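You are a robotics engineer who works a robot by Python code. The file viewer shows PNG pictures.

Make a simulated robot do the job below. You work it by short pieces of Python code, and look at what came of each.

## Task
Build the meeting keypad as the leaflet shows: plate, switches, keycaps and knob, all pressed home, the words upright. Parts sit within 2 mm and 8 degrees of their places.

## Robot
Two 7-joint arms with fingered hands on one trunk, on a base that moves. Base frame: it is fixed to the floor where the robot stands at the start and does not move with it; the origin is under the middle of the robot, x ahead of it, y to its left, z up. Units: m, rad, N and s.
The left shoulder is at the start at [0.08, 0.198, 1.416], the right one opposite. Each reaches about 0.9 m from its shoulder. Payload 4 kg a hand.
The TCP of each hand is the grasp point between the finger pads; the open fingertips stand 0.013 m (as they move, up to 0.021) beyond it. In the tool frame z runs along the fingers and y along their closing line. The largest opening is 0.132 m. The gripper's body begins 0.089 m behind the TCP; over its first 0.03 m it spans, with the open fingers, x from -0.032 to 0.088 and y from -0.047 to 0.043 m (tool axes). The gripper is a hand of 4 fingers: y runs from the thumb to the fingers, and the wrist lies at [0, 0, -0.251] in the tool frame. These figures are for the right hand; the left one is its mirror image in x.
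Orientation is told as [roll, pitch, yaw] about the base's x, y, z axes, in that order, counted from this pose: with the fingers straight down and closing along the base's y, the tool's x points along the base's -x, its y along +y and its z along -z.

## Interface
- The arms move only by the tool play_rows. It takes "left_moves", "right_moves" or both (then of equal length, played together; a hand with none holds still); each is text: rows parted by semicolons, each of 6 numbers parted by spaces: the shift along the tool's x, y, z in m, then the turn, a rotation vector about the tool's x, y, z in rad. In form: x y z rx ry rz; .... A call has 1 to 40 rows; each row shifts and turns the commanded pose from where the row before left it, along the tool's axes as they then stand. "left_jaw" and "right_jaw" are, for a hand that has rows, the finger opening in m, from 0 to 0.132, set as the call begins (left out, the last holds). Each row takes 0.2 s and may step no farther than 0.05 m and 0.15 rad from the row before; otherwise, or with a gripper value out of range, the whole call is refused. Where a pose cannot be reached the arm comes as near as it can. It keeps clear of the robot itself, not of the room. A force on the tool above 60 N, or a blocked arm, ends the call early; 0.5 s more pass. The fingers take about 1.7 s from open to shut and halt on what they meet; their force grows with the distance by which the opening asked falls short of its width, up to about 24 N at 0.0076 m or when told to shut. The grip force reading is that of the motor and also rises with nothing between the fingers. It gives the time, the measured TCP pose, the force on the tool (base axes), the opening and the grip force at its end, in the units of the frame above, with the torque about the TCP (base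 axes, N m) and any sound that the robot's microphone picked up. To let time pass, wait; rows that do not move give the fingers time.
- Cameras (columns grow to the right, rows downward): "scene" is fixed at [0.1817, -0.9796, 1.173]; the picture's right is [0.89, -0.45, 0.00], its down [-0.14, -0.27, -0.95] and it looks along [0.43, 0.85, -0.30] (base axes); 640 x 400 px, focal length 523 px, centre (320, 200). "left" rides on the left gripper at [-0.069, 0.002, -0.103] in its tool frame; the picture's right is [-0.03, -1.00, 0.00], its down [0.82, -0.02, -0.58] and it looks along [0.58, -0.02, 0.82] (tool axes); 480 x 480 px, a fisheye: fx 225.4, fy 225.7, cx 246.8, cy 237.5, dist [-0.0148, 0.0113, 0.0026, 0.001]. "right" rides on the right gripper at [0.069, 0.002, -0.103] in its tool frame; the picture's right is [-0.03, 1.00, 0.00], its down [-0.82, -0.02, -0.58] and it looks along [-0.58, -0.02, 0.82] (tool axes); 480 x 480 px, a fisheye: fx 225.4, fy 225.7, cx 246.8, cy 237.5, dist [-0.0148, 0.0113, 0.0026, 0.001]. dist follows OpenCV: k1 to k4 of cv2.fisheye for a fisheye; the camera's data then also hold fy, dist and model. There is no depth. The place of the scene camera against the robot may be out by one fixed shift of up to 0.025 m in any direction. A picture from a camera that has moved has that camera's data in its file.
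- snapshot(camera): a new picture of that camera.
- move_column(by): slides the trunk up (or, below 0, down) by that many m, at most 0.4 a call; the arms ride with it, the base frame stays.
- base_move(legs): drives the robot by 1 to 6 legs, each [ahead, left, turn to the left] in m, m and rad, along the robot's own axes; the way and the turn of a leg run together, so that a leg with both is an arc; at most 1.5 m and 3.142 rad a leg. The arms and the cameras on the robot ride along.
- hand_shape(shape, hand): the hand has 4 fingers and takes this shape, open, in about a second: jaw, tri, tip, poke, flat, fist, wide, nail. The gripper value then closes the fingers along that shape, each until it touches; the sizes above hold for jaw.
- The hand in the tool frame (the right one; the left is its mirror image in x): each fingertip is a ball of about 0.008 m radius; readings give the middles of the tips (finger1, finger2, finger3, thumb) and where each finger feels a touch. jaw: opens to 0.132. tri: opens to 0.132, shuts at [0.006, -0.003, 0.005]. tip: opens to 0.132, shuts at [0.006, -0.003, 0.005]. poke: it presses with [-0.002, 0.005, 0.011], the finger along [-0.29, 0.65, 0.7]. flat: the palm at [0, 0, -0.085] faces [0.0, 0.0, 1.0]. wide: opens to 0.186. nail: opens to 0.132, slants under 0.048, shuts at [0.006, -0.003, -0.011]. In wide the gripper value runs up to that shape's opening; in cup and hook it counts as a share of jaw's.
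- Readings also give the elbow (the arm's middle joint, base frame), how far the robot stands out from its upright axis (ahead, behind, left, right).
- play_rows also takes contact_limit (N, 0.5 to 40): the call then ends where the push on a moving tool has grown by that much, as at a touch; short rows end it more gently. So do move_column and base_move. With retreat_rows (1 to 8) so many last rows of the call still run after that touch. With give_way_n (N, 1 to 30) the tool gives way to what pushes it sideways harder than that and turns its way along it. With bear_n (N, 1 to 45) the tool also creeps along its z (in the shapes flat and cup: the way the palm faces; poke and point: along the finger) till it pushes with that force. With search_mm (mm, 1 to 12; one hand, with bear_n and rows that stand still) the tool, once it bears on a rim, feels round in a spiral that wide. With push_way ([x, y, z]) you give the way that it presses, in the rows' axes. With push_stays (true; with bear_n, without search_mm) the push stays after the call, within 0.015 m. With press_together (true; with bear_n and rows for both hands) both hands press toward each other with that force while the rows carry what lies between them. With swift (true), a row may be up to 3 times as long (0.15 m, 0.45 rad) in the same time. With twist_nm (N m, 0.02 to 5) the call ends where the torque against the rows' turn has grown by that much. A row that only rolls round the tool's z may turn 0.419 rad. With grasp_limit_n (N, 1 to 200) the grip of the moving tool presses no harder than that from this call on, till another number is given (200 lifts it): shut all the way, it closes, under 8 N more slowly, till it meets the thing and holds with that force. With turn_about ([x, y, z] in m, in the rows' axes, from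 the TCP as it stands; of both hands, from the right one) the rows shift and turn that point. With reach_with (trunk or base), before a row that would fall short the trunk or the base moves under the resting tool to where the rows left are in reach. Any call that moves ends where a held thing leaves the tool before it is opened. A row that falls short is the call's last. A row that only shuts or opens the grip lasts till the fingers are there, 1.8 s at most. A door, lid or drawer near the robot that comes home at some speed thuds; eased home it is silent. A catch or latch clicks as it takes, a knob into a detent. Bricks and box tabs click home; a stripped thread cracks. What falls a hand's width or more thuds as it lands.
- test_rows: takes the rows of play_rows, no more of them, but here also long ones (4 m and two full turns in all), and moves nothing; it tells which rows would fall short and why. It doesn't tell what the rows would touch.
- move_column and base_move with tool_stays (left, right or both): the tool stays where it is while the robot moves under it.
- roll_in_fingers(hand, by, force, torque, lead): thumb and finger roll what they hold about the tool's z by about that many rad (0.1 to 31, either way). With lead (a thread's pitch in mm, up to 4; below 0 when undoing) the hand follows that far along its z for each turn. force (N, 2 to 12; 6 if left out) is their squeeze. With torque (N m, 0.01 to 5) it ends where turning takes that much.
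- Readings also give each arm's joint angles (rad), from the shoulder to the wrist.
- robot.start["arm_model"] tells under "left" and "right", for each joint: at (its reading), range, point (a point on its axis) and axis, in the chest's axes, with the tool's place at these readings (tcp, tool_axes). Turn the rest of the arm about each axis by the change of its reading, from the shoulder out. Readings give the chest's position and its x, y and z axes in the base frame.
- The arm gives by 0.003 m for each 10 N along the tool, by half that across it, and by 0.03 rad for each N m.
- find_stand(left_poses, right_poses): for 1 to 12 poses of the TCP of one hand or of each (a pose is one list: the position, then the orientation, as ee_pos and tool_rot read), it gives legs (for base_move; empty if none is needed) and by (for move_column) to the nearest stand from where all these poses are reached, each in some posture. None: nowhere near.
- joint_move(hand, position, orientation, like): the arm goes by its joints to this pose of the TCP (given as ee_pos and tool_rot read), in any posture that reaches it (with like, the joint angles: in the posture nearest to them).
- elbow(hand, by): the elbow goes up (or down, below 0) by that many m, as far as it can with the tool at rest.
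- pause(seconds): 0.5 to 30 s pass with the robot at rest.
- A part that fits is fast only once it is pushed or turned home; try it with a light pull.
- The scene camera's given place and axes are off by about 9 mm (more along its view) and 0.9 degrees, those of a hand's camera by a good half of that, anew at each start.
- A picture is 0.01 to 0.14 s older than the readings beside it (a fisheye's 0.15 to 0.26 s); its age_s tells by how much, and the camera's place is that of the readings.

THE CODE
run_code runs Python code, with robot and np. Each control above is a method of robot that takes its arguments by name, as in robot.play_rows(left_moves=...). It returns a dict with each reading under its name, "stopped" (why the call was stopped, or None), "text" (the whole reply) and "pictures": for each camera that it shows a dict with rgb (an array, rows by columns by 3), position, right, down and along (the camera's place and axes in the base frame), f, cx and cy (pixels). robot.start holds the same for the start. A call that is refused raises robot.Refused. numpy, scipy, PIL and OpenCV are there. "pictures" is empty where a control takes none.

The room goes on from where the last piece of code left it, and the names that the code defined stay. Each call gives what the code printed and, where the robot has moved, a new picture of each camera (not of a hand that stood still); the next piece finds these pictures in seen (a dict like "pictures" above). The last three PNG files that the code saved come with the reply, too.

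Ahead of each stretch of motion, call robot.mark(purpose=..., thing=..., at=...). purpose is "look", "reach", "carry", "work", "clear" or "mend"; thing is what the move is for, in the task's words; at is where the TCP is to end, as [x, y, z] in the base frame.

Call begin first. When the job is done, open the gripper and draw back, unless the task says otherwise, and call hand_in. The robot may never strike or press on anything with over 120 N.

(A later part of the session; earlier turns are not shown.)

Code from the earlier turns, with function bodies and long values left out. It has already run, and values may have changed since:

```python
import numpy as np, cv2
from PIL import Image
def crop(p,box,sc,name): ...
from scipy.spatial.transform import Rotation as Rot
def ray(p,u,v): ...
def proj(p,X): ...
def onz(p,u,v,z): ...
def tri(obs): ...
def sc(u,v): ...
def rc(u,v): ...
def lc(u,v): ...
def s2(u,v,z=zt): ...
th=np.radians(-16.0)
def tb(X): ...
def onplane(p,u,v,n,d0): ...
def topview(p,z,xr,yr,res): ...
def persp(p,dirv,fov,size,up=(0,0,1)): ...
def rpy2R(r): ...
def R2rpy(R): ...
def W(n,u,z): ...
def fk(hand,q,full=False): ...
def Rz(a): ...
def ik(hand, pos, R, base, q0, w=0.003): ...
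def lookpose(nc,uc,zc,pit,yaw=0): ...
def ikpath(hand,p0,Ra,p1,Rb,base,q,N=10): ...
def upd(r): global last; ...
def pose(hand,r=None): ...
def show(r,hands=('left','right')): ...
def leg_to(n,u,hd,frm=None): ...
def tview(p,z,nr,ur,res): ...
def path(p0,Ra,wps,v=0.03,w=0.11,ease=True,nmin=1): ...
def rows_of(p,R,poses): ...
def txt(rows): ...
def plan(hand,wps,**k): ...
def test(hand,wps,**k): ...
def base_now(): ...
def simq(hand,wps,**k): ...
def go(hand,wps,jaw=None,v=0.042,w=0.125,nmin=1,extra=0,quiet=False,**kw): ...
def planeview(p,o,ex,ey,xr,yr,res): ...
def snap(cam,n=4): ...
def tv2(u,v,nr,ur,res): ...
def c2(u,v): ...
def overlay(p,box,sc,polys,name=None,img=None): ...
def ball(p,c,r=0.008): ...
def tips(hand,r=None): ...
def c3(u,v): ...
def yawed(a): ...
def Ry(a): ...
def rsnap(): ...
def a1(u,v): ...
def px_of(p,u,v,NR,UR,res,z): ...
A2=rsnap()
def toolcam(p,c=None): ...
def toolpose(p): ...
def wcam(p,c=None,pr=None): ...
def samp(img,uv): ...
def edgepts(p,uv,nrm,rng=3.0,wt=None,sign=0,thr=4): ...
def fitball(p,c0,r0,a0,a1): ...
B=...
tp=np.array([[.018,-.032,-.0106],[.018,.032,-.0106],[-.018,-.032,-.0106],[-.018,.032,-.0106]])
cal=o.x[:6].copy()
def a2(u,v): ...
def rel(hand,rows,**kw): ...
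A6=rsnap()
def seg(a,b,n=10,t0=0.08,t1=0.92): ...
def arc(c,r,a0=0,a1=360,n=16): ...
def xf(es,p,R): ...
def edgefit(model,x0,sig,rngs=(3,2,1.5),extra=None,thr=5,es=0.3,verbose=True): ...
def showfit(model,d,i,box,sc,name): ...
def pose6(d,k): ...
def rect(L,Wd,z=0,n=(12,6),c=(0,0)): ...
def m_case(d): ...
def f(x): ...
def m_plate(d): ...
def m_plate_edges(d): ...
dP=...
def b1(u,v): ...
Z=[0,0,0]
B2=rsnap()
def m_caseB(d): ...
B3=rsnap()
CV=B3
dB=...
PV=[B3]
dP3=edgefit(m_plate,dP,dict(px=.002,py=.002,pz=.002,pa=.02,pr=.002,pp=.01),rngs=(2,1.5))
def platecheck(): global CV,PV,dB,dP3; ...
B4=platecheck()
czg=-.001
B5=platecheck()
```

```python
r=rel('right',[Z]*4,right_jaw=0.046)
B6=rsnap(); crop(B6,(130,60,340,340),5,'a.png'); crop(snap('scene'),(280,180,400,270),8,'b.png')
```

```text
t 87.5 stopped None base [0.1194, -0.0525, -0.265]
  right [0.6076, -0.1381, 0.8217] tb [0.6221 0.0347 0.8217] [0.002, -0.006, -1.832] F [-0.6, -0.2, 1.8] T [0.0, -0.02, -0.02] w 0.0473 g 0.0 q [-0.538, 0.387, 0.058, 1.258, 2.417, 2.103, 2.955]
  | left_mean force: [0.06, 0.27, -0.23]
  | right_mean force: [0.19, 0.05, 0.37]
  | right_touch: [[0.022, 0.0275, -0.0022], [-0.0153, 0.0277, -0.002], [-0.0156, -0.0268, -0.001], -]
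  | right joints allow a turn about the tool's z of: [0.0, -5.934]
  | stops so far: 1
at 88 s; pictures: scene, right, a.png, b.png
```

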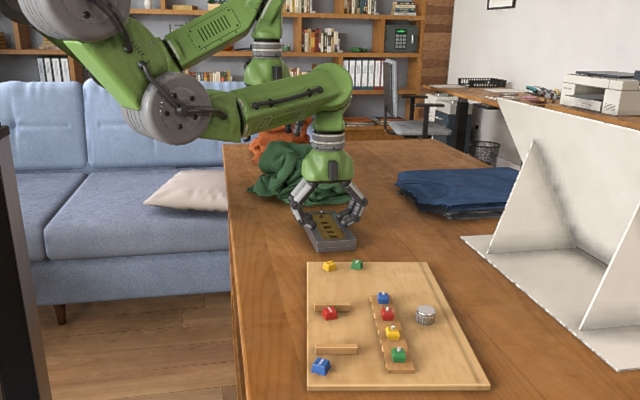

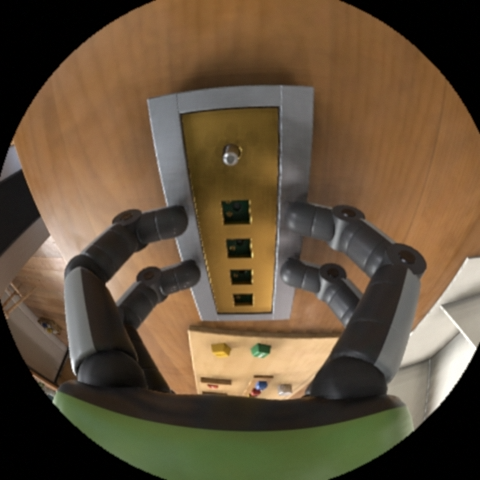

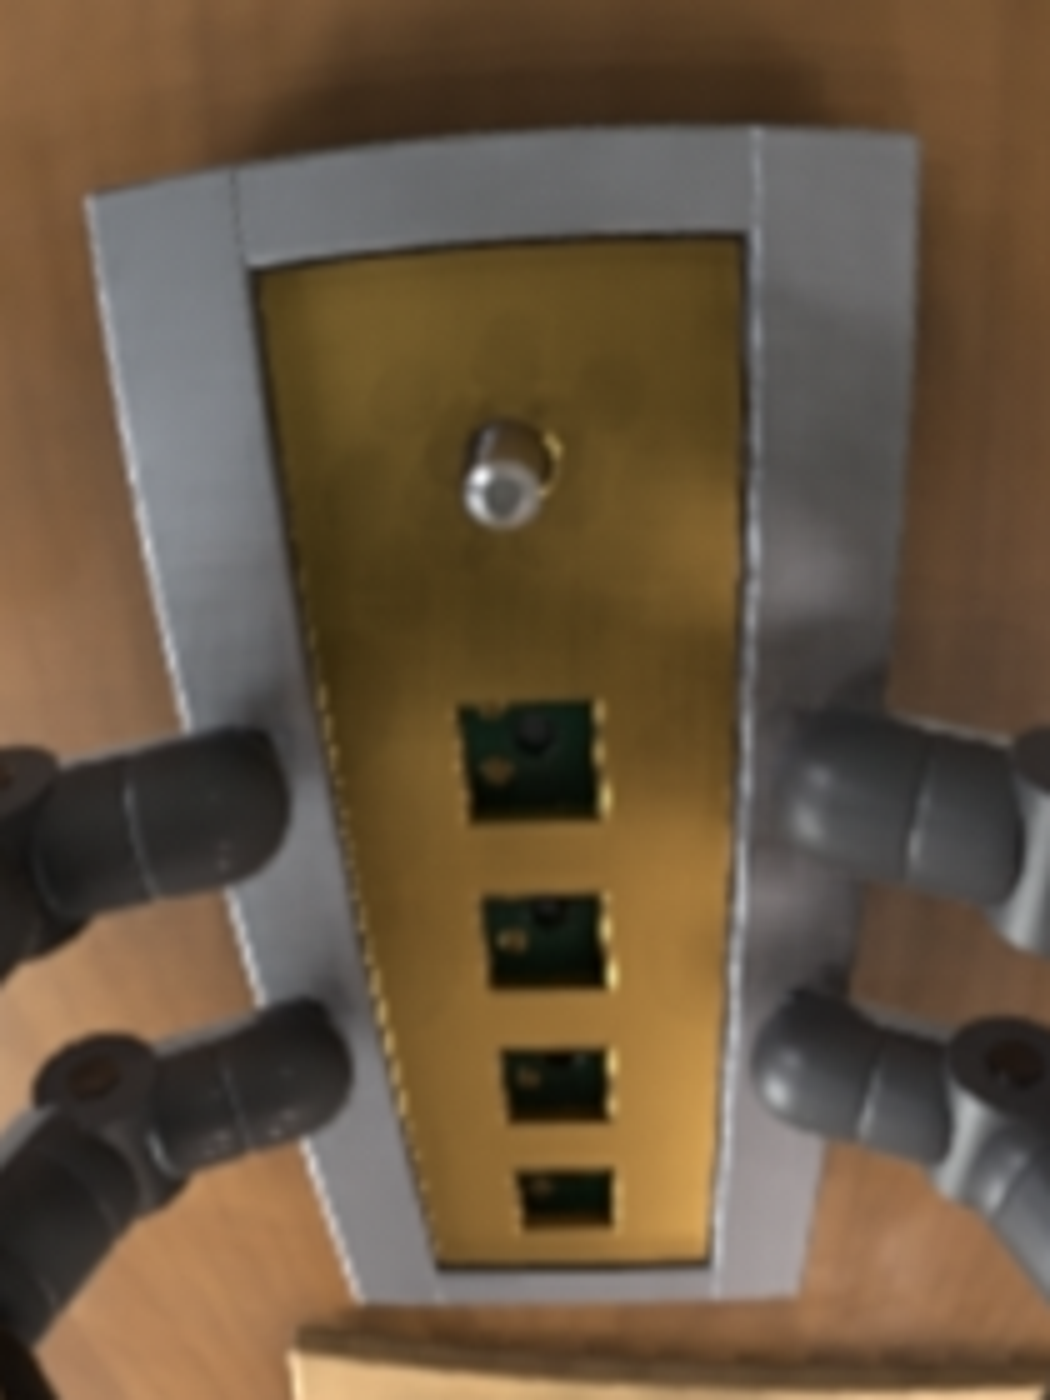

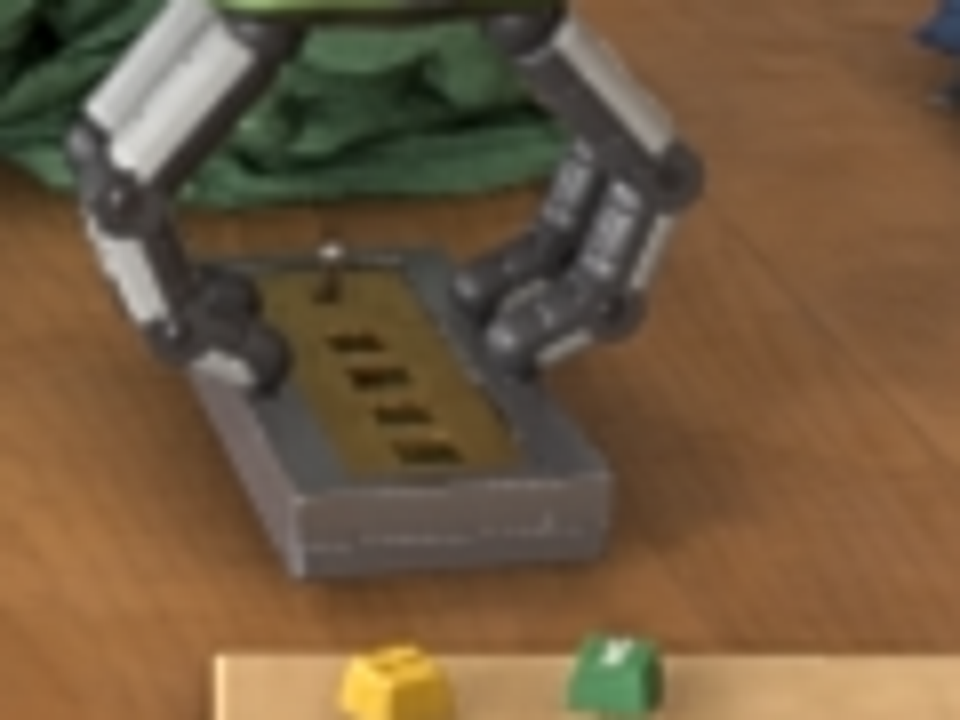

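```python
def m_full(d):
    o=rect(d['L'],d['W'],n=(24,10)); p,R=pose6(d,'c'); R=R@np.diag([1,-1,-1]); es=[o['pX'],o['mX']]
    for sy in (-1,1): es+=[seg([.079,sy*.036,0],[.035,sy*.036,0],10),seg([-.062,sy*.036,0],[-.078,sy*.036,0],4)]
    e2=[]
    for j in range(4):
        h=rect(.014,.014,n=(3,4),c=(-.054+j*.024,0)); e2+=[h['pX'],h['pY'],h['mY']]
    e2=xf(e2,np.array([d['qx'],d['qy'],d['qz']]),Rot.from_rotvec([0,d['qp'],0]).as_matrix())
    return [(toolcam(CV),xf(es+e2,p,R))]
CV=B6; dF=edgefit(m_full,dict(dB,L=.16,qx=0,qy=0,qz=0,qp=0),dict(cx=.003,cy=.003,cz=.004,ca=.02,cr=.001,cp=.005,qx=.0005,qy=.0005,qz=.002,qp=.01),rngs=(3,2,1.5))
robot.mark(purpose='work',thing='plate',at=list(map(float,pose('right')[0])))
r=rel('right',[[0,0,-0.003],[0,0,0]])
r=rel('right',[Z]*3,right_jaw=0.018,grasp_limit_n=200); print(r['right_fingertips'])
r=rel('right',[[0,0,0.002]]*8,contact_limit=16); print(r['right_fingertips'])
B7=rsnap(); crop(B7,(130,60,340,340),5,'a.png')
```

```text
n 88 of 88 rms px 0.24 cx=-3.64(0.05) cy=-0.65(0.05) cz=0.06(0.08) ca=-12.23(0.74) cr=-10.91(0.99) cp=21.89(1.07) qx=-0.40(0.29) qy=0.08(0.08) qz=-2.02(0.41) qp=4.86(4.72)
t 88.1 stopped None base [0.1194, -0.0525, -0.265]
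  right [0.6085, -0.1379, 0.8233] tb [0.6229 0.0352 0.8233] [0.0, -0.006, -1.832] F [-0.5, 0.0, -0.1] T [-0.01, -0.01, 0.0] w 0.0447 g 0.0 q [-0.538, 0.386, 0.061, 1.26, 2.412, 2.115, 2.95]
  | right joints allow a turn about the tool's z of: [0.0, -5.934]
  | stops so far: 1
t 89.9 stopped None base [0.1194, -0.0525, -0.265]
  right [0.6084, -0.1379, 0.8237] tb [0.6228 0.0351 0.8237] [0.0, -0.006, -1.832] F [1.1, -0.7, 0.7] T [0.02, -0.01, 0.02] w 0.0165 g 0.2 q [-0.538, 0.386, 0.063, 1.262, 2.41, 2.117, 2.948]
  | left_mean force: [-0.09, -0.07, -0.03]
  | right_mean force: [-0.01, -0.16, -0.23]
  | right joints allow a turn about the tool's z of: [0.0, -5.934]
  | stops so far: 1
[[0.0182, 0.0162, -0.0109], [-0.0178, 0.0177, -0.0108], [-0.0178, -0.0169, -0.0115], [0.0174, -0.0174, -0.0112]]
t 92.0 stopped stopped in row 8 (right hand): the force on the tool changed by as much as was asked; the commanded pose now lies on the row's line, as far along as the tool got base [0.1194, -0.0525, -0.265]
  right [0.6095, -0.1365, 0.819] tb [0.6235 0.0368 0.819 ] [0.003, 0.001, -1.834] F [-1.2, 0.3, 4.7] T [-0.03, -0.01, -0.02] w 0.0166 g 0.1 q [-0.536, 0.389, 0.054, 1.253, 2.429, 2.087, 2.965]
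  | right_touch: [[0.0181, 0.0202, -0.0048], [-0.0188, 0.0206, -0.0036], [-0.0181, -0.023, -0.0038], [0.0175, -0.0237, -0.0042]]
  | right joints allow a turn about the tool's z of: [0.0, -5.934]
  | stops so far: 1
  | stopped in row 8 (right hand): the force on the tool changed by as much as was asked; the commanded pose now lies on the row's line, as far along as the tool got
[[0.0182, 0.0162, -0.0109], [-0.0175, 0.0158, -0.0112], [-0.0187, -0.017, -0.0104], [0.0177, -0.0173, -0.0098]]
at 92 s; pictures: scene, right, a.png
```

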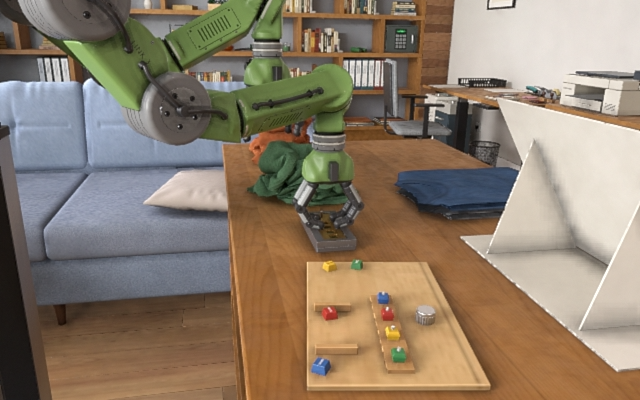

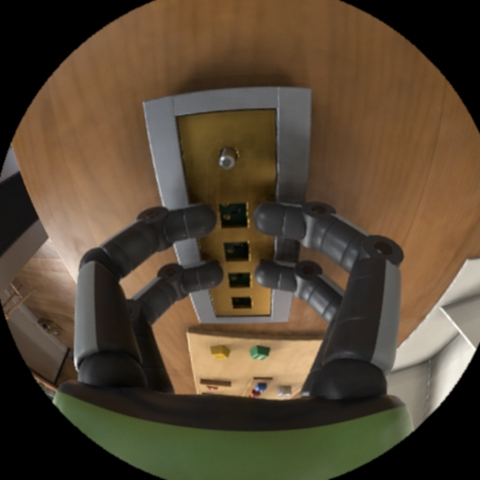

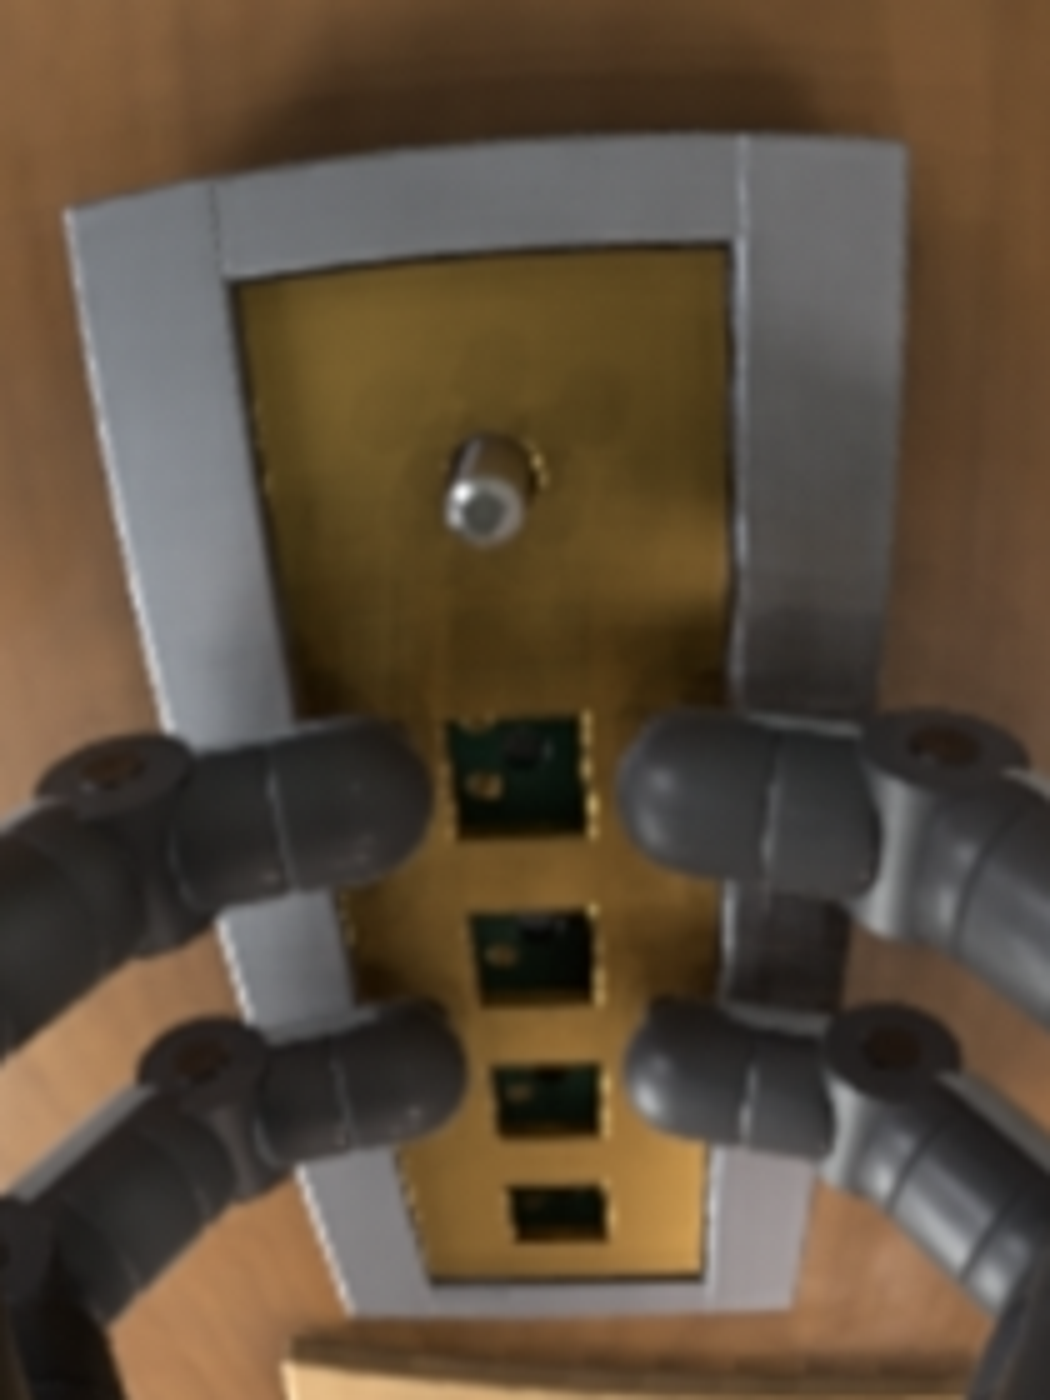

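```python
r=rel('right',[[0,-0.0015,-0.002],Z,Z],right_jaw=0.005); print(r['right_fingertips'])
r=rel('right',[Z]*6,bear_n=18); print(r['right_fingertips'])
B8=rsnap(); crop(B8,(130,60,340,340),5,'a.png')
```

```text
t 93.0 stopped None base [0.1194, -0.0525, -0.265]
  right [0.606, -0.1373, 0.821] tb [0.6204 0.0351 0.821 ] [0.001, 0.0, -1.833] F [-0.4, 0.5, 0.0] T [0.0, 0.0, 0.0] w 0.0049 g 0.0 q [-0.539, 0.377, 0.061, 1.267, 2.419, 2.103, 2.958]
  | left_mean force: [0.1, -0.06, -0.39]
  | right_mean force: [-0.2, 0.1, 0.12]
  | right joints allow a turn about the tool's z of: [0.0, -5.934]
  | stops so far: 1
[[0.0178, 0.0084, -0.0116], [-0.0182, 0.0091, -0.0124], [-0.0181, -0.0079, -0.0117], [0.0181, -0.0113, -0.0111]]
t 94.7 stopped None base [0.1193, -0.0525, -0.265]
  right [0.6074, -0.1348, 0.8173] tb [0.621  0.0378 0.8173] [0.008, 0.005, -1.832] F [-3.3, -1.6, 19.2] T [0.0, 0.07, 0.01] w 0.0046 g 0.2 q [-0.536, 0.391, 0.049, 1.248, 2.443, 2.066, 2.976]
  | left_mean force: [0.08, -0.09, -0.16]
  | right_mean force: [-2.68, -1.17, 14.86]
  | right_touch: [[0.018, 0.0094, -0.0029], [-0.018, 0.0088, -0.004], [-0.0183, -0.0109, -0.0041], [0.0183, -0.0098, -0.0036]]
  | right joints allow a turn about the tool's z of: [0.0, -6.109]
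  | stops so far: 1
[[0.0179, 0.0093, -0.0111], [-0.0181, 0.0088, -0.0109], [-0.018, -0.0103, -0.0112], [0.0173, -0.0098, -0.0106]]
at 95 s; pictures: scene, right, a.png
```

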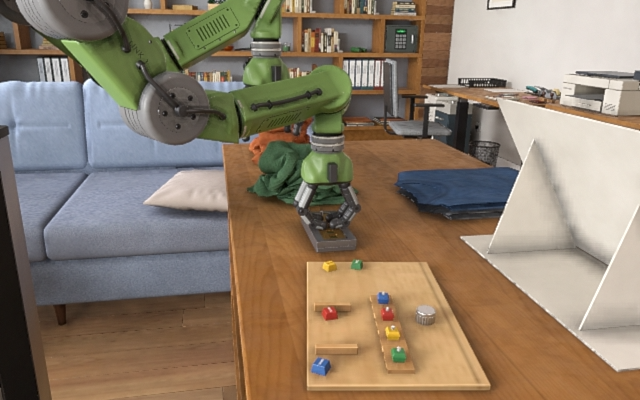

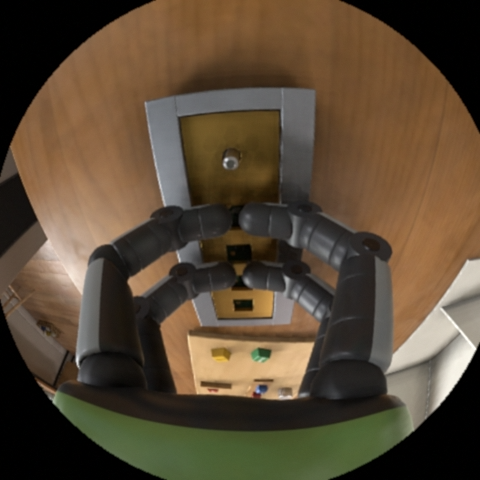

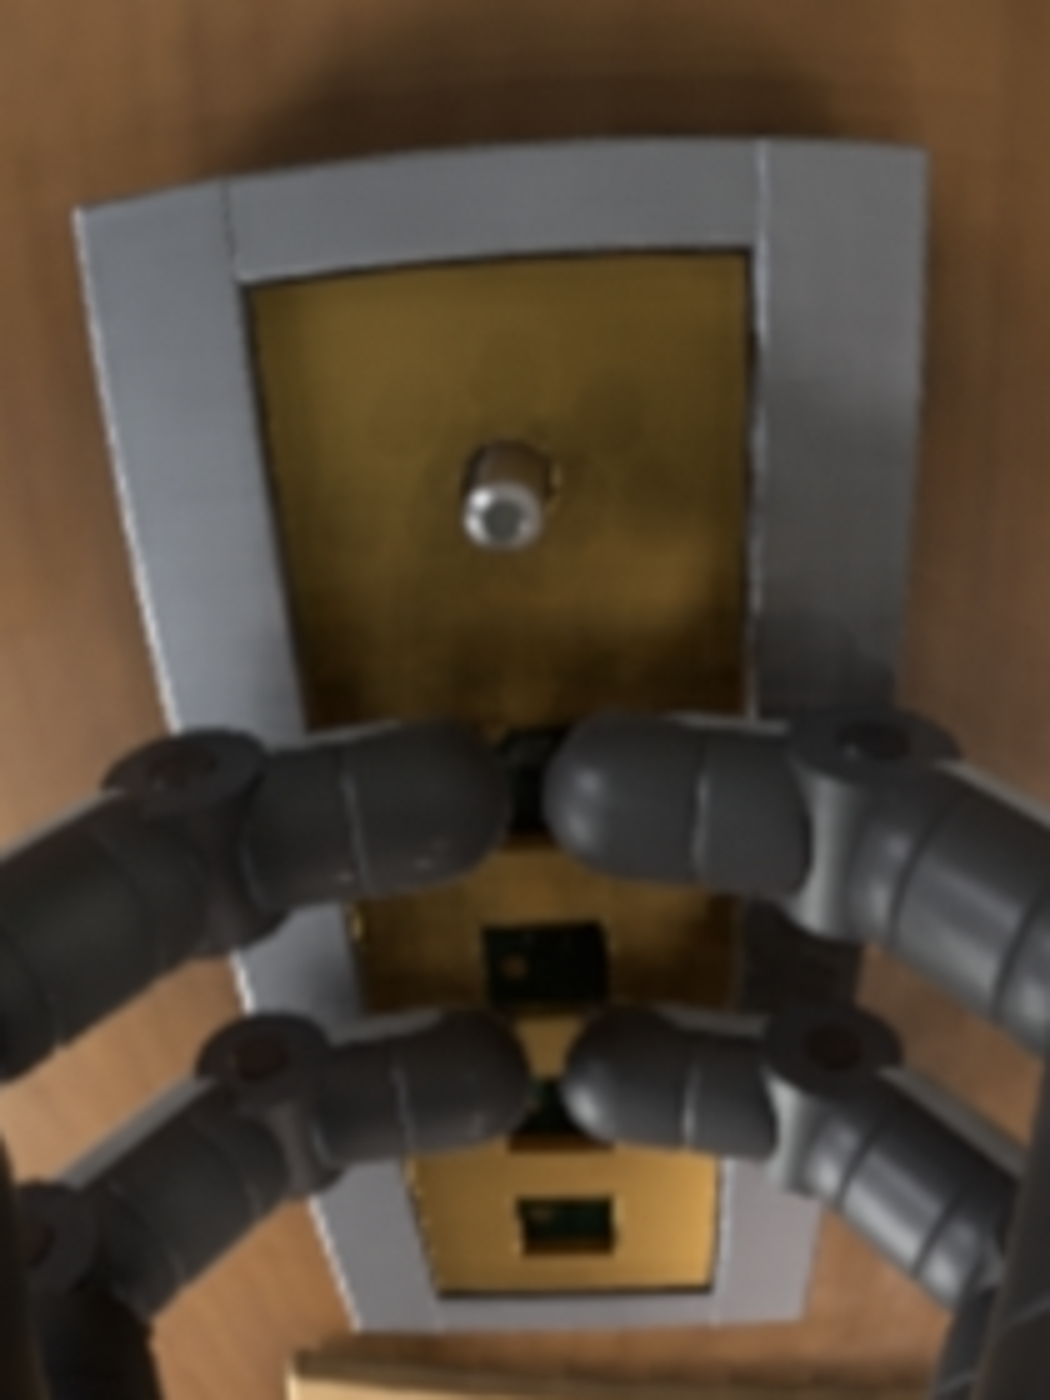

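```python
PIN=np.array([0.018,0,0.005]); TILT=np.radians(20)
def Rt(a,t=TILT): return Ry(a)@Rot.from_rotvec([0,-t,0]).as_matrix()
def pp(P,R): return (np.array(P)-R@PIN,R)
robot.mark(purpose='clear',thing='plate',at=list(map(float,pose('right')[0]+[0,0,0.05])))
r=rel('right',[[0,0,-0.008],[0,0,-0.02],[0,0,-0.018],[0,0,-0.006]])
r=upd(robot.hand_shape(shape='tip',hand='right')); print(r['right_fingertips'])
B9=rsnap()
aS=np.radians(90-9.5)
tgt=pp(W(0.641,-0.300,0.856),Rt(aS))
wps=[(W(0.63,-0.13,0.885),Rt(0,TILT/2)),tgt]
test('right',wps,v=0.04,w=0.14)
robot.mark(purpose='reach',thing='red switch',at=list(map(float,tgt[0]-[0,0,0.035])))
r=go('right',wps,jaw=0.03,v=0.04,w=0.14,extra=3); print(r['right_fingertips'])
D1=rsnap(); crop(D1,(120,60,360,320),5,'a.png'); crop(snap('scene'),(300,220,480,400),6,'b.png')
```

```text
t 96.0 stopped None base [0.1194, -0.0525, -0.265]
  right [0.6059, -0.1376, 0.8608] tb [0.6204 0.0347 0.8608] [-0.002, -0.004, -1.834] F [-0.4, -0.6, -0.2] T [0.01, -0.03, 0.01] w 0.0049 g 0.2 q [-0.538, 0.351, 0.147, 1.325, 2.299, 2.302, 2.834]
  | right joints allow a turn about the tool's z of: [0.175, -5.934]
  | stops so far: 1
[[0.0178, 0.0722, 0.0053], [-0.0184, 0.072, 0.0064], [-0.0176, -0.0726, 0.0054], [0.0193, -0.0708, 0.0072]]
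23 every row is in reach
right fingertips at the last pose, as now bent (base frame): [[0.469, -0.434, 0.852], [0.483, -0.403, 0.865], [0.613, -0.465, 0.865], [0.597, -0.496, 0.851]]
t 103.0 stopped None base [0.1194, -0.0525, -0.265]
  right [0.5389, -0.4513, 0.8648] tb [ 0.6424 -0.2853  0.8648] [-0.003, -0.351, 1.127] F [-0.2, 0.4, 0.5] T [-0.01, 0.0, 0.0] w 0.028 g 0.1 q [0.377, 0.075, 0.494, 1.22, 2.641, 2.327, -0.972]
  | left_mean force: [0.04, 0.07, -0.03]
  | right_mean force: [0.24, 0.08, -0.21]
  | right joints allow a turn about the tool's z of: [4.014, -2.094]
  | stops so far: 1
  err mm [-1.1  0.  -2.1] rot [ 0.001 -0.003  0.   ] rows 26
[[0.0177, 0.0228, 0.0046], [-0.0185, 0.0227, 0.0053], [-0.0181, -0.0229, 0.0044], [0.0193, -0.0232, 0.0054]]
at 103 s; pictures: scene, right, a.png, b.png
```

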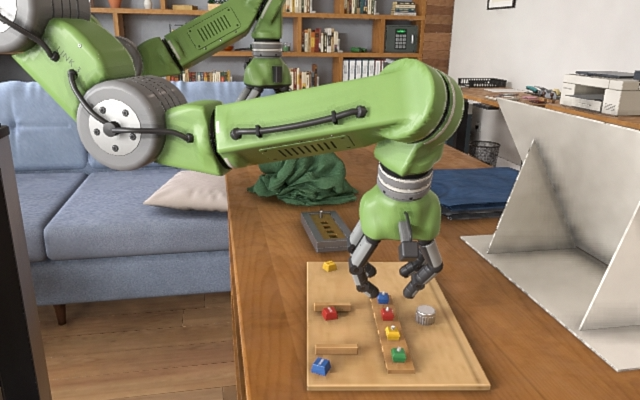

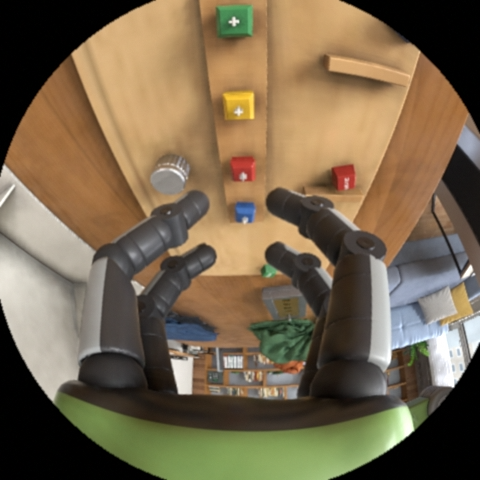

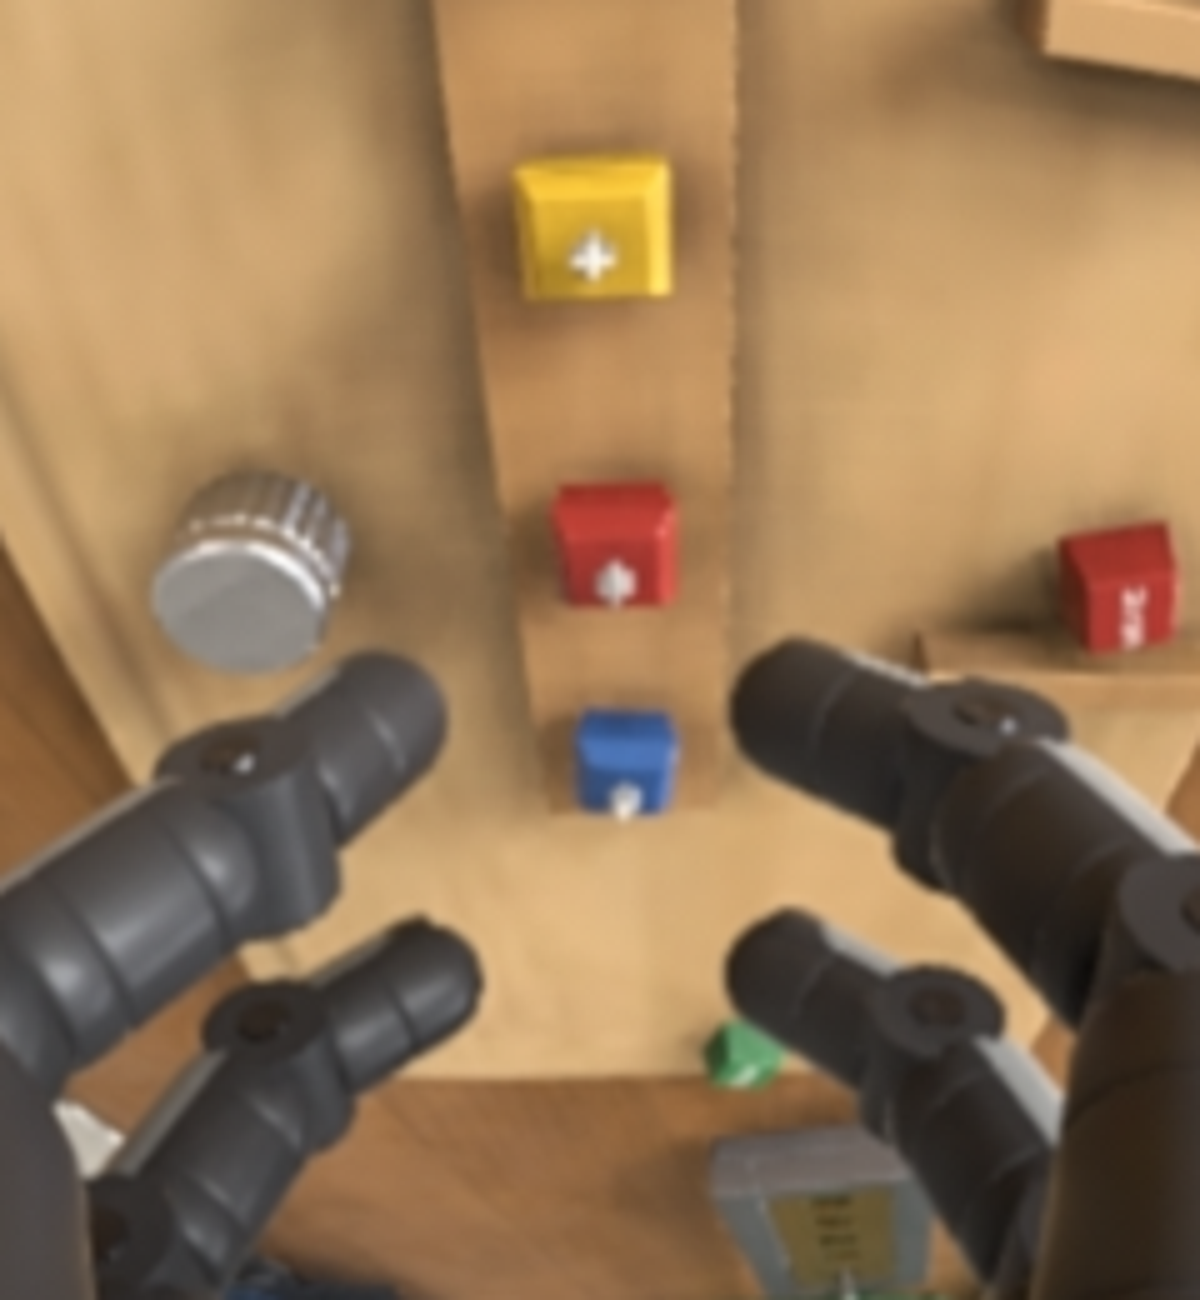

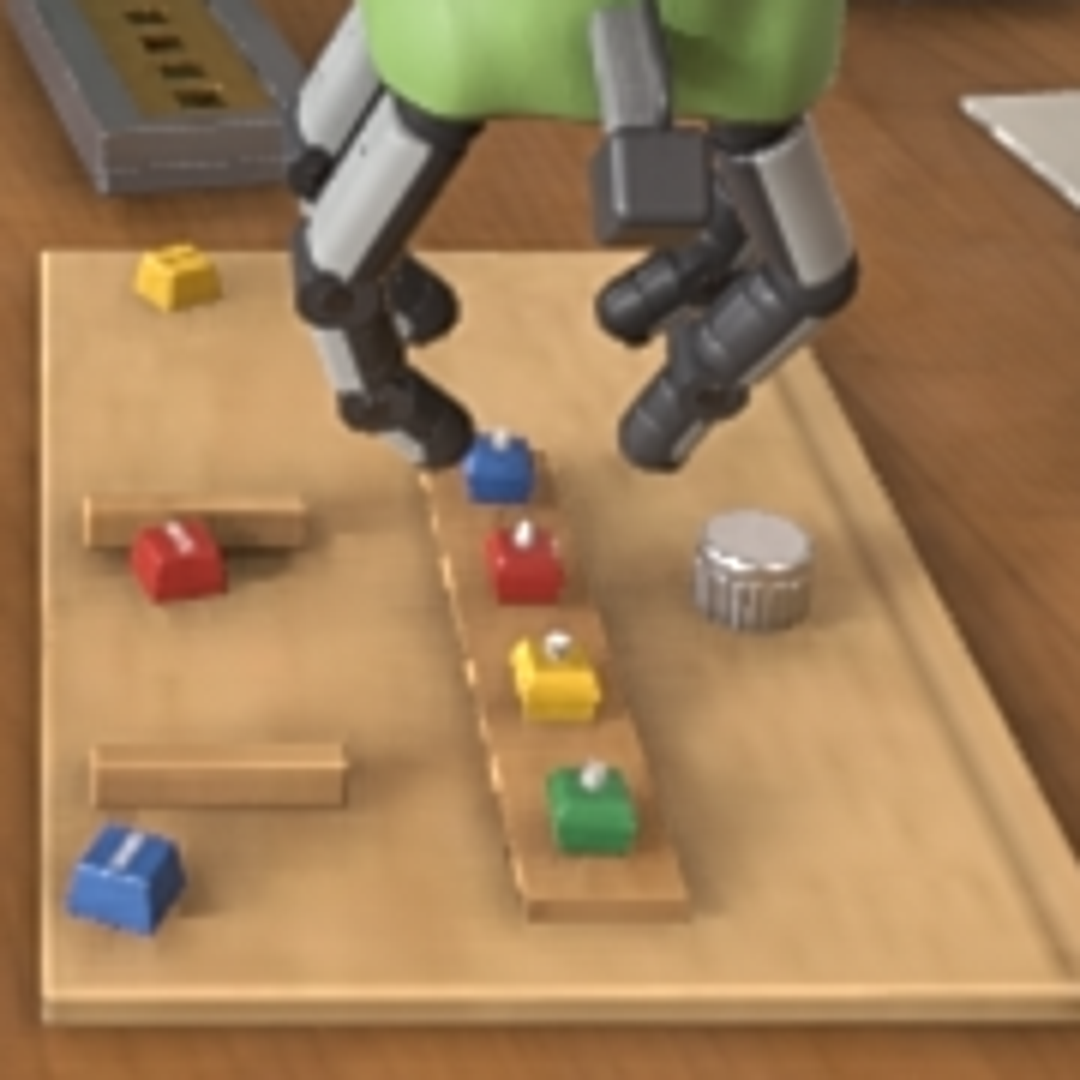

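```python
BV=[B2,B3,B4,B5,B6,B7,B8,B9]
def case_edges(full):
    o=rect(.160,.072,n=(24,8)); es=[o['pX']]
    for sy in (-1,1): es+=[seg([.079,sy*.036,0],[.035,sy*.036,0],8),seg([-.064,sy*.036,0],[-.078,sy*.036,0],4)]
    if full: es.append(o['mX'])
    return es
tipsD=[fitball(D1,(120+385/5,60+715/5),13,-70,50),fitball(D1,(120+797/5,60+705/5),13,130,250)]
print(tipsD)
def calof(d): return np.array([d['k%d'%i] for i in range(6)])
def m_cal(d):
    out=[]; c=calof(d)
    for i,v in enumerate(BV):
        P,R=toolpose(v); P=(P+v['tcp'])/2+[d['v%d_%d'%(i,j)] for j in range(3)]; R=Rot.from_rotvec([d['v%d_%d'%(i,j)] for j in range(3,6)]).as_matrix()@R
        out.append((wcam(v,c,(P,R)),xf(case_edges(i>=2),*pose6(d,'c'))))
    return out
def ex(d):
    t=toolcam(A2,calof(d)); T=tp+np.array([[0,-1,0],[0,1,0]]*2)*d['ty']+[0,0,d['tz']]
    return (proj(t,T)-np.array([b[0] for b in B])).ravel()/.7
cal_old=cal.copy()
P,R=toolpose(B6); pc=P+R@[-.0036,-.0006,-.002]
d0=dict(cx=pc[0],cy=pc[1],cz=.8235,ca=th+np.pi/2+.03,ty=0,tz=0); sg=dict(cx=.005,cy=.005,cz=.0004,ca=.03,ty=.001,tz=.001)
for i in range(6): d0['k%d'%i]=[.0007,.0038,.0003,0,-.012,0][i]; sg['k%d'%i]=.004 if i<3 else .015
for i,v in enumerate(BV):
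    for j in range(6): d0['v%d_%d'%(i,j)]=0; sg['v%d_%d'%(i,j)]=.0007 if j<3 else .002
dK=edgefit(m_cal,d0,sg,rngs=(6,3,1.5),extra=ex,verbose=False)
print({k:round(v*1e3,2) for k,v in dK.items() if k[0]!='v'}); print(np.array([[dK['v%d_%d'%(i,j)] for j in range(6)] for i in range(len(BV))])*1e3); print(ex(dK))
print([((toolpose(v)[0]-v['tcp'])*1e3).round(1) for v in BV])
showfit(m_cal,dK,7,(130,60,340,340),4,'a.png'); crop(D1,(205,0,270,125),10,'b.png')
```

```text
[(array([195.2224, 203.8895]), np.float64(13.867823849432058)), (array([279.1663, 201.8911]), np.float64(13.808945680491282))]
{'cx': np.float64(605.98), 'cy': np.float64(-140.03), 'cz': np.float64(823.29), 'ca': np.float64(1319.48), 'ty': np.float64(-0.75), 'tz': np.float64(-1.43), 'k0': np.float64(2.91), 'k1': np.float64(4.11), 'k2': np.float64(1.8), 'k3': np.float64(-0.76), 'k4': np.float64(-18.15), 'k5': np.float64(1.24)}
[[-0.3504 -0.0747  0.1551 -0.4526  0.2251  0.4599]
 [ 0.0319  0.3502 -0.4376 -0.0238  0.0223  0.2202]
 [ 0.3826  0.1213  0.3222  0.2834 -0.0655  0.2885]
 [-0.1368 -0.0696  0.4945  0.9717 -0.5133 -0.0485]
 [-0.1044  0.3077 -0.0499  0.1254  0.1419 -1.0205]
 [-0.3179  0.0388 -0.0696 -0.8227  0.4008  0.8988]
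 [ 0.6535 -0.6803  0.2941  0.8172 -0.3836 -0.6997]
 [-0.1641  0.0079 -0.0562 -1.44    0.3737 -0.0883]]
[ 0.2824  1.0034 -0.1114  0.4494 -0.4207 -1.4269  0.2664 -0.6987]
[array([-0.6,  1.3,  2.2]), array([ 0.9, -0.8,  1.6]), array([-0.3,  0.5,  0.3]), array([-0.3,  0.2,  1.2]), array([-0.4,  1.4, -0.8]), array([-0.9, -0.2,  0.9]), array([-1.1, -0.7,  0.1]), array([-1.6,  0.1, -0.3])]
at 103 s; pictures: a.png, b.png
```

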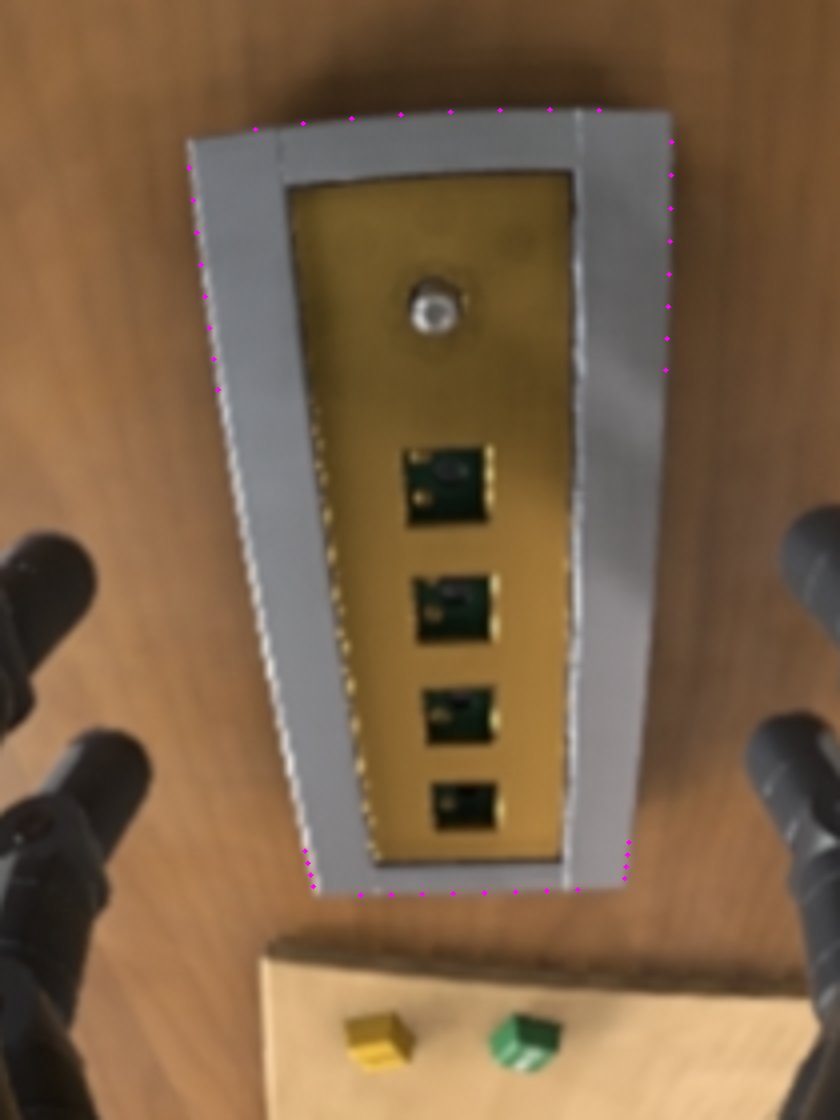

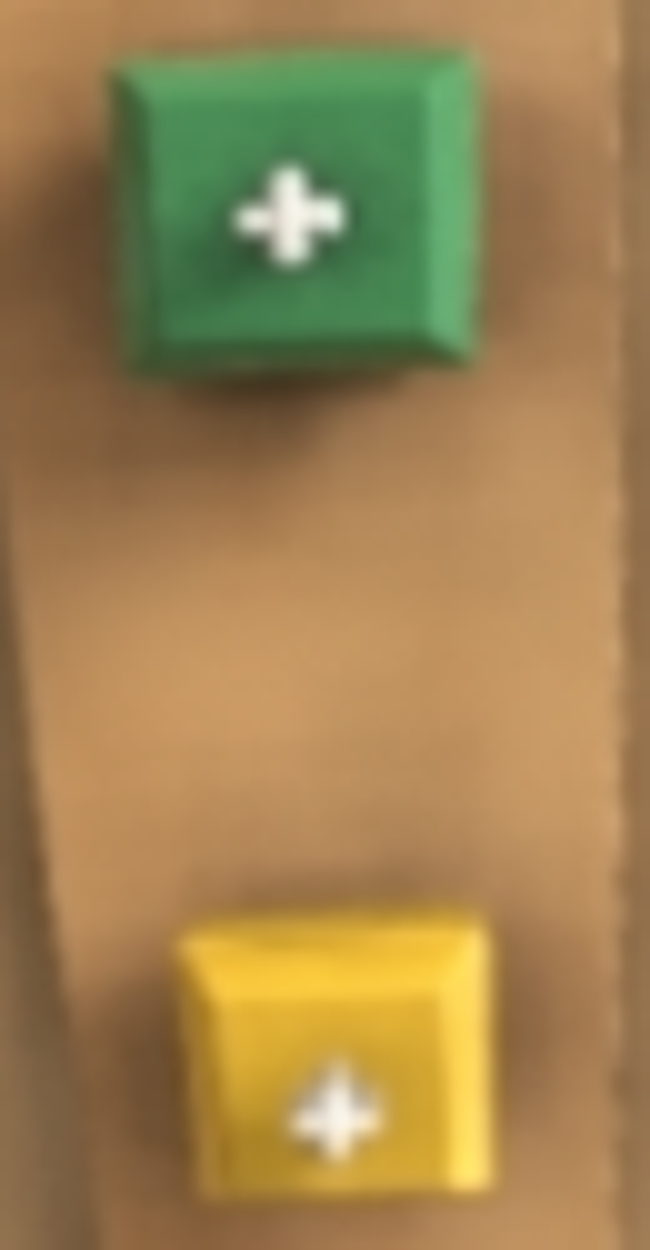

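```python
cal=calof(dK)
def bestpose(v):
    P,R=toolpose(v); return (P+v['tcp'])/2,R
def wc(v): return wcam(v,None,bestpose(v))
def d1(u,v): return (120+u/5-.5,60+v/5-.5)
stems={'g':(205+290/10-.5,216/10-.5),'y':(205+336/10-.5,1115/10-.5),'r':d1(616,583),'b':d1(624,802)}
for k,uv in stems.items(): print(k,tb(onz(wc(D1),*uv,0.828)))
for k,uv in (('r',(132,762)),): print(k,[ (tb(X),e) for X,e in [tri([(wc(D1),*stems[k]),(wc(A6),*a2(*uv))])]])
def sw_edges(d,cam_local):
    """edges of a switch; origin at the flange's underside, X away from the camera"""
    es=[]; fl=rect(d['wf'],d['wf'],d['hf'],n=(5,5)); tp_=rect(d['wt'],d['wt'],d['ht'],n=(4,4)); lo=rect(d['wb'],d['wb'],-d['hb'],n=(5,5))
    es+=[fl['pY'],fl['mY']]
    if cam_local=='top': es+=[fl['pX'],fl['mX'],tp_['mX'],tp_['pY'],tp_['mY']]
    elif cam_local=='steep': es+=[tp_['pX'],tp_['mX'],tp_['mY']]
    else: es+=[seg([d['wt']/2,-.0055,d['ht']],[d['wt']/2,-.003,d['ht']],3),seg([d['wt']/2,.0055,d['ht']],[d['wt']/2,.003,d['ht']],3),lo['mX'],tp_['mX']]
    return es
def m_sw(d):
    es=[]
    for k,vw in zip('gyrb',('top','steep','obl','obl')):
        es+=xf(sw_edges(d,vw),np.array([d[k+'x'],d[k+'y'],d['z0']+d['hb']]),Rz(d[k+'a']))
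    return [(wc(D1),es)]
d0=dict(wf=.0156,hf=.0008,wt=.012,ht=.0066,wb=.014,hb=.005,z0=.813); sg=dict(wf=.0005,hf=.0005,wt=.001,ht=.0015,hb=.001,z0=.0005)
for k,uv in stems.items():
    X=onz(wc(D1),*uv,0.828); d0.update({k+'x':X[0],k+'y':X[1],k+'a':th+aS}); sg.update({k+'x':.003,k+'y':.003,k+'a':.05})
dS=edgefit(m_sw,d0,sg,rngs=(2,1.5,1.2))
for k in 'gyrb':
    X=np.array([dS[k+'x'],dS[k+'y'],dS['z0']+dS['hb']]); hs=np.linspace(0.005,0.015,101); e=[np.linalg.norm(proj(wc(D1),X+[0,0,h])-stems[k]) for h in hs]
    print(k,tb(X),np.degrees(dS[k+'a']-th),'stem',hs[np.argmin(e)],min(e))
showfit(m_sw,dS,0,(205,0,275,130),9,'a.png'); showfit(m_sw,dS,0,(215,145,275,235),12,'b.png');
```

```text
g [ 0.624  -0.3836  0.828 ]
y [ 0.6316 -0.3384  0.828 ]
r [ 0.6383 -0.2943  0.828 ]
b [ 0.6461 -0.2505  0.828 ]
r [(array([ 0.6378, -0.2952,  0.829 ]), [array([ 0.5, -0.2]), array([0.2, 0.4])])]
n 97 of 104 rms px 0.19 wf=15.97(0.13) hf=0.88(0.48) wt=11.52(0.08) ht=5.85(0.73) hb=4.98(0.73) z0=813.13(0.48) gx=494.23(0.05) gy=-540.67(0.04) ga=1112.04(6.96) yx=514.23(0.11) yy=-498.73(0.17) ya=1120.57(10.26) rx=533.37(0.19) ry=-456.93(0.32) ra=1121.97(13.15) bx=552.84(0.26) by=-416.43(0.48) ba=1049.01(16.06)
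g [ 0.6241 -0.3835  0.8181] 79.71539572312598 stem 0.0069 0.05014640005596519
y [ 0.6318 -0.3377  0.8181] 80.20386289803992 stem 0.008199999999999999 0.03831778541544205
r [ 0.6387 -0.2922  0.8181] 80.28387029262356 stem 0.0074 0.08506983480410703
b [ 0.6462 -0.2479  0.8181] 76.10406586127499 stem 0.0079 0.4826866090907314
at 103 s; pictures: a.png, b.png
```

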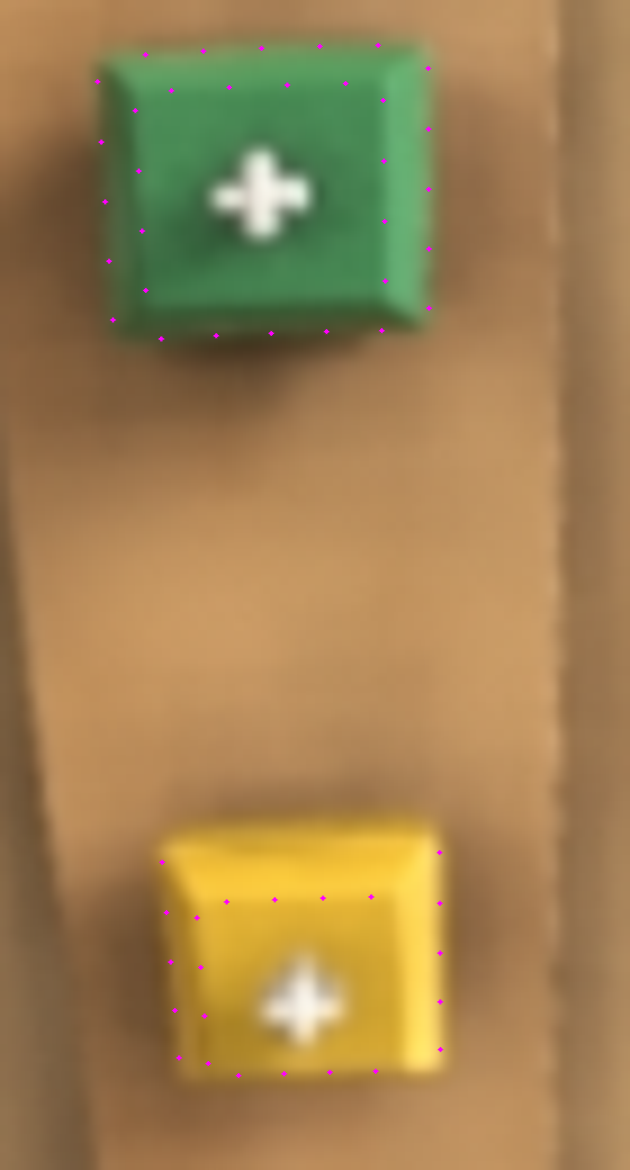

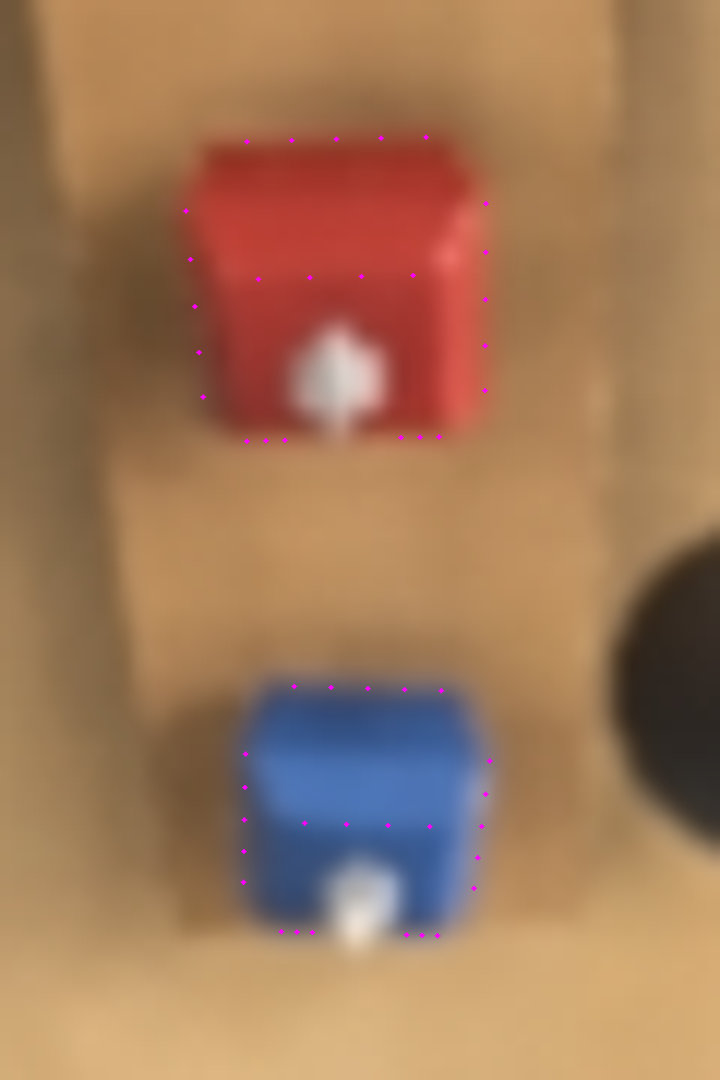

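```python
SS=snap('scene',6)
def wire_sw(d):
    ps=[]
    for w,h in ((d['wb'],-d['hb']),(d['wb'],0),(d['wf'],0),(d['wf'],d['hf']),(d['wt'],d['ht'])):
        ps.append(np.array([[1,1,0],[1,-1,0],[-1,-1,0],[-1,1,0],[1,1,0]])*w/2+[0,0,h])
    ps.append(np.array([[0,0,d['ht']],[0,0,d.get('hs',.010)]])); return ps
X=np.array([dS['gx'],dS['gy'],0.8181]); SS2=dict(SS); 
uv=proj(SS,X+[0,0,0.010]); obs=np.array([300+593/6-.5,220+772/6-.5]); SS2['cx']+=obs[0]-uv[0]; SS2['cy']+=obs[1]-uv[1]
dd=dict(dS,ht=.0066,hs=.010,wf=.0156,hf=.0008)
a=overlay(SS2,(382,320,416,368),18,[]); b=overlay(SS2,(382,320,416,368),18,[q@Rz(dS['ga']).T+X for q in wire_sw(dd)])
Image.fromarray(np.hstack([a,b])).save('a.png')
ims=[]
for k in 'yr':
    X=np.array([dS[k+'x'],dS[k+'y'],0.8181]); c=proj(wc(D1),X+[0,0,.002]).astype(int)
    ims.append(overlay(wc(D1),(c[0]-22,c[1]-22,c[0]+22,c[1]+22),14,[q@Rz(dS[k+'a']).T+X for q in wire_sw(dd)]))
Image.fromarray(np.hstack(ims)).save('b.png')
```

```text
at 103 s; pictures: a.png, b.png
```

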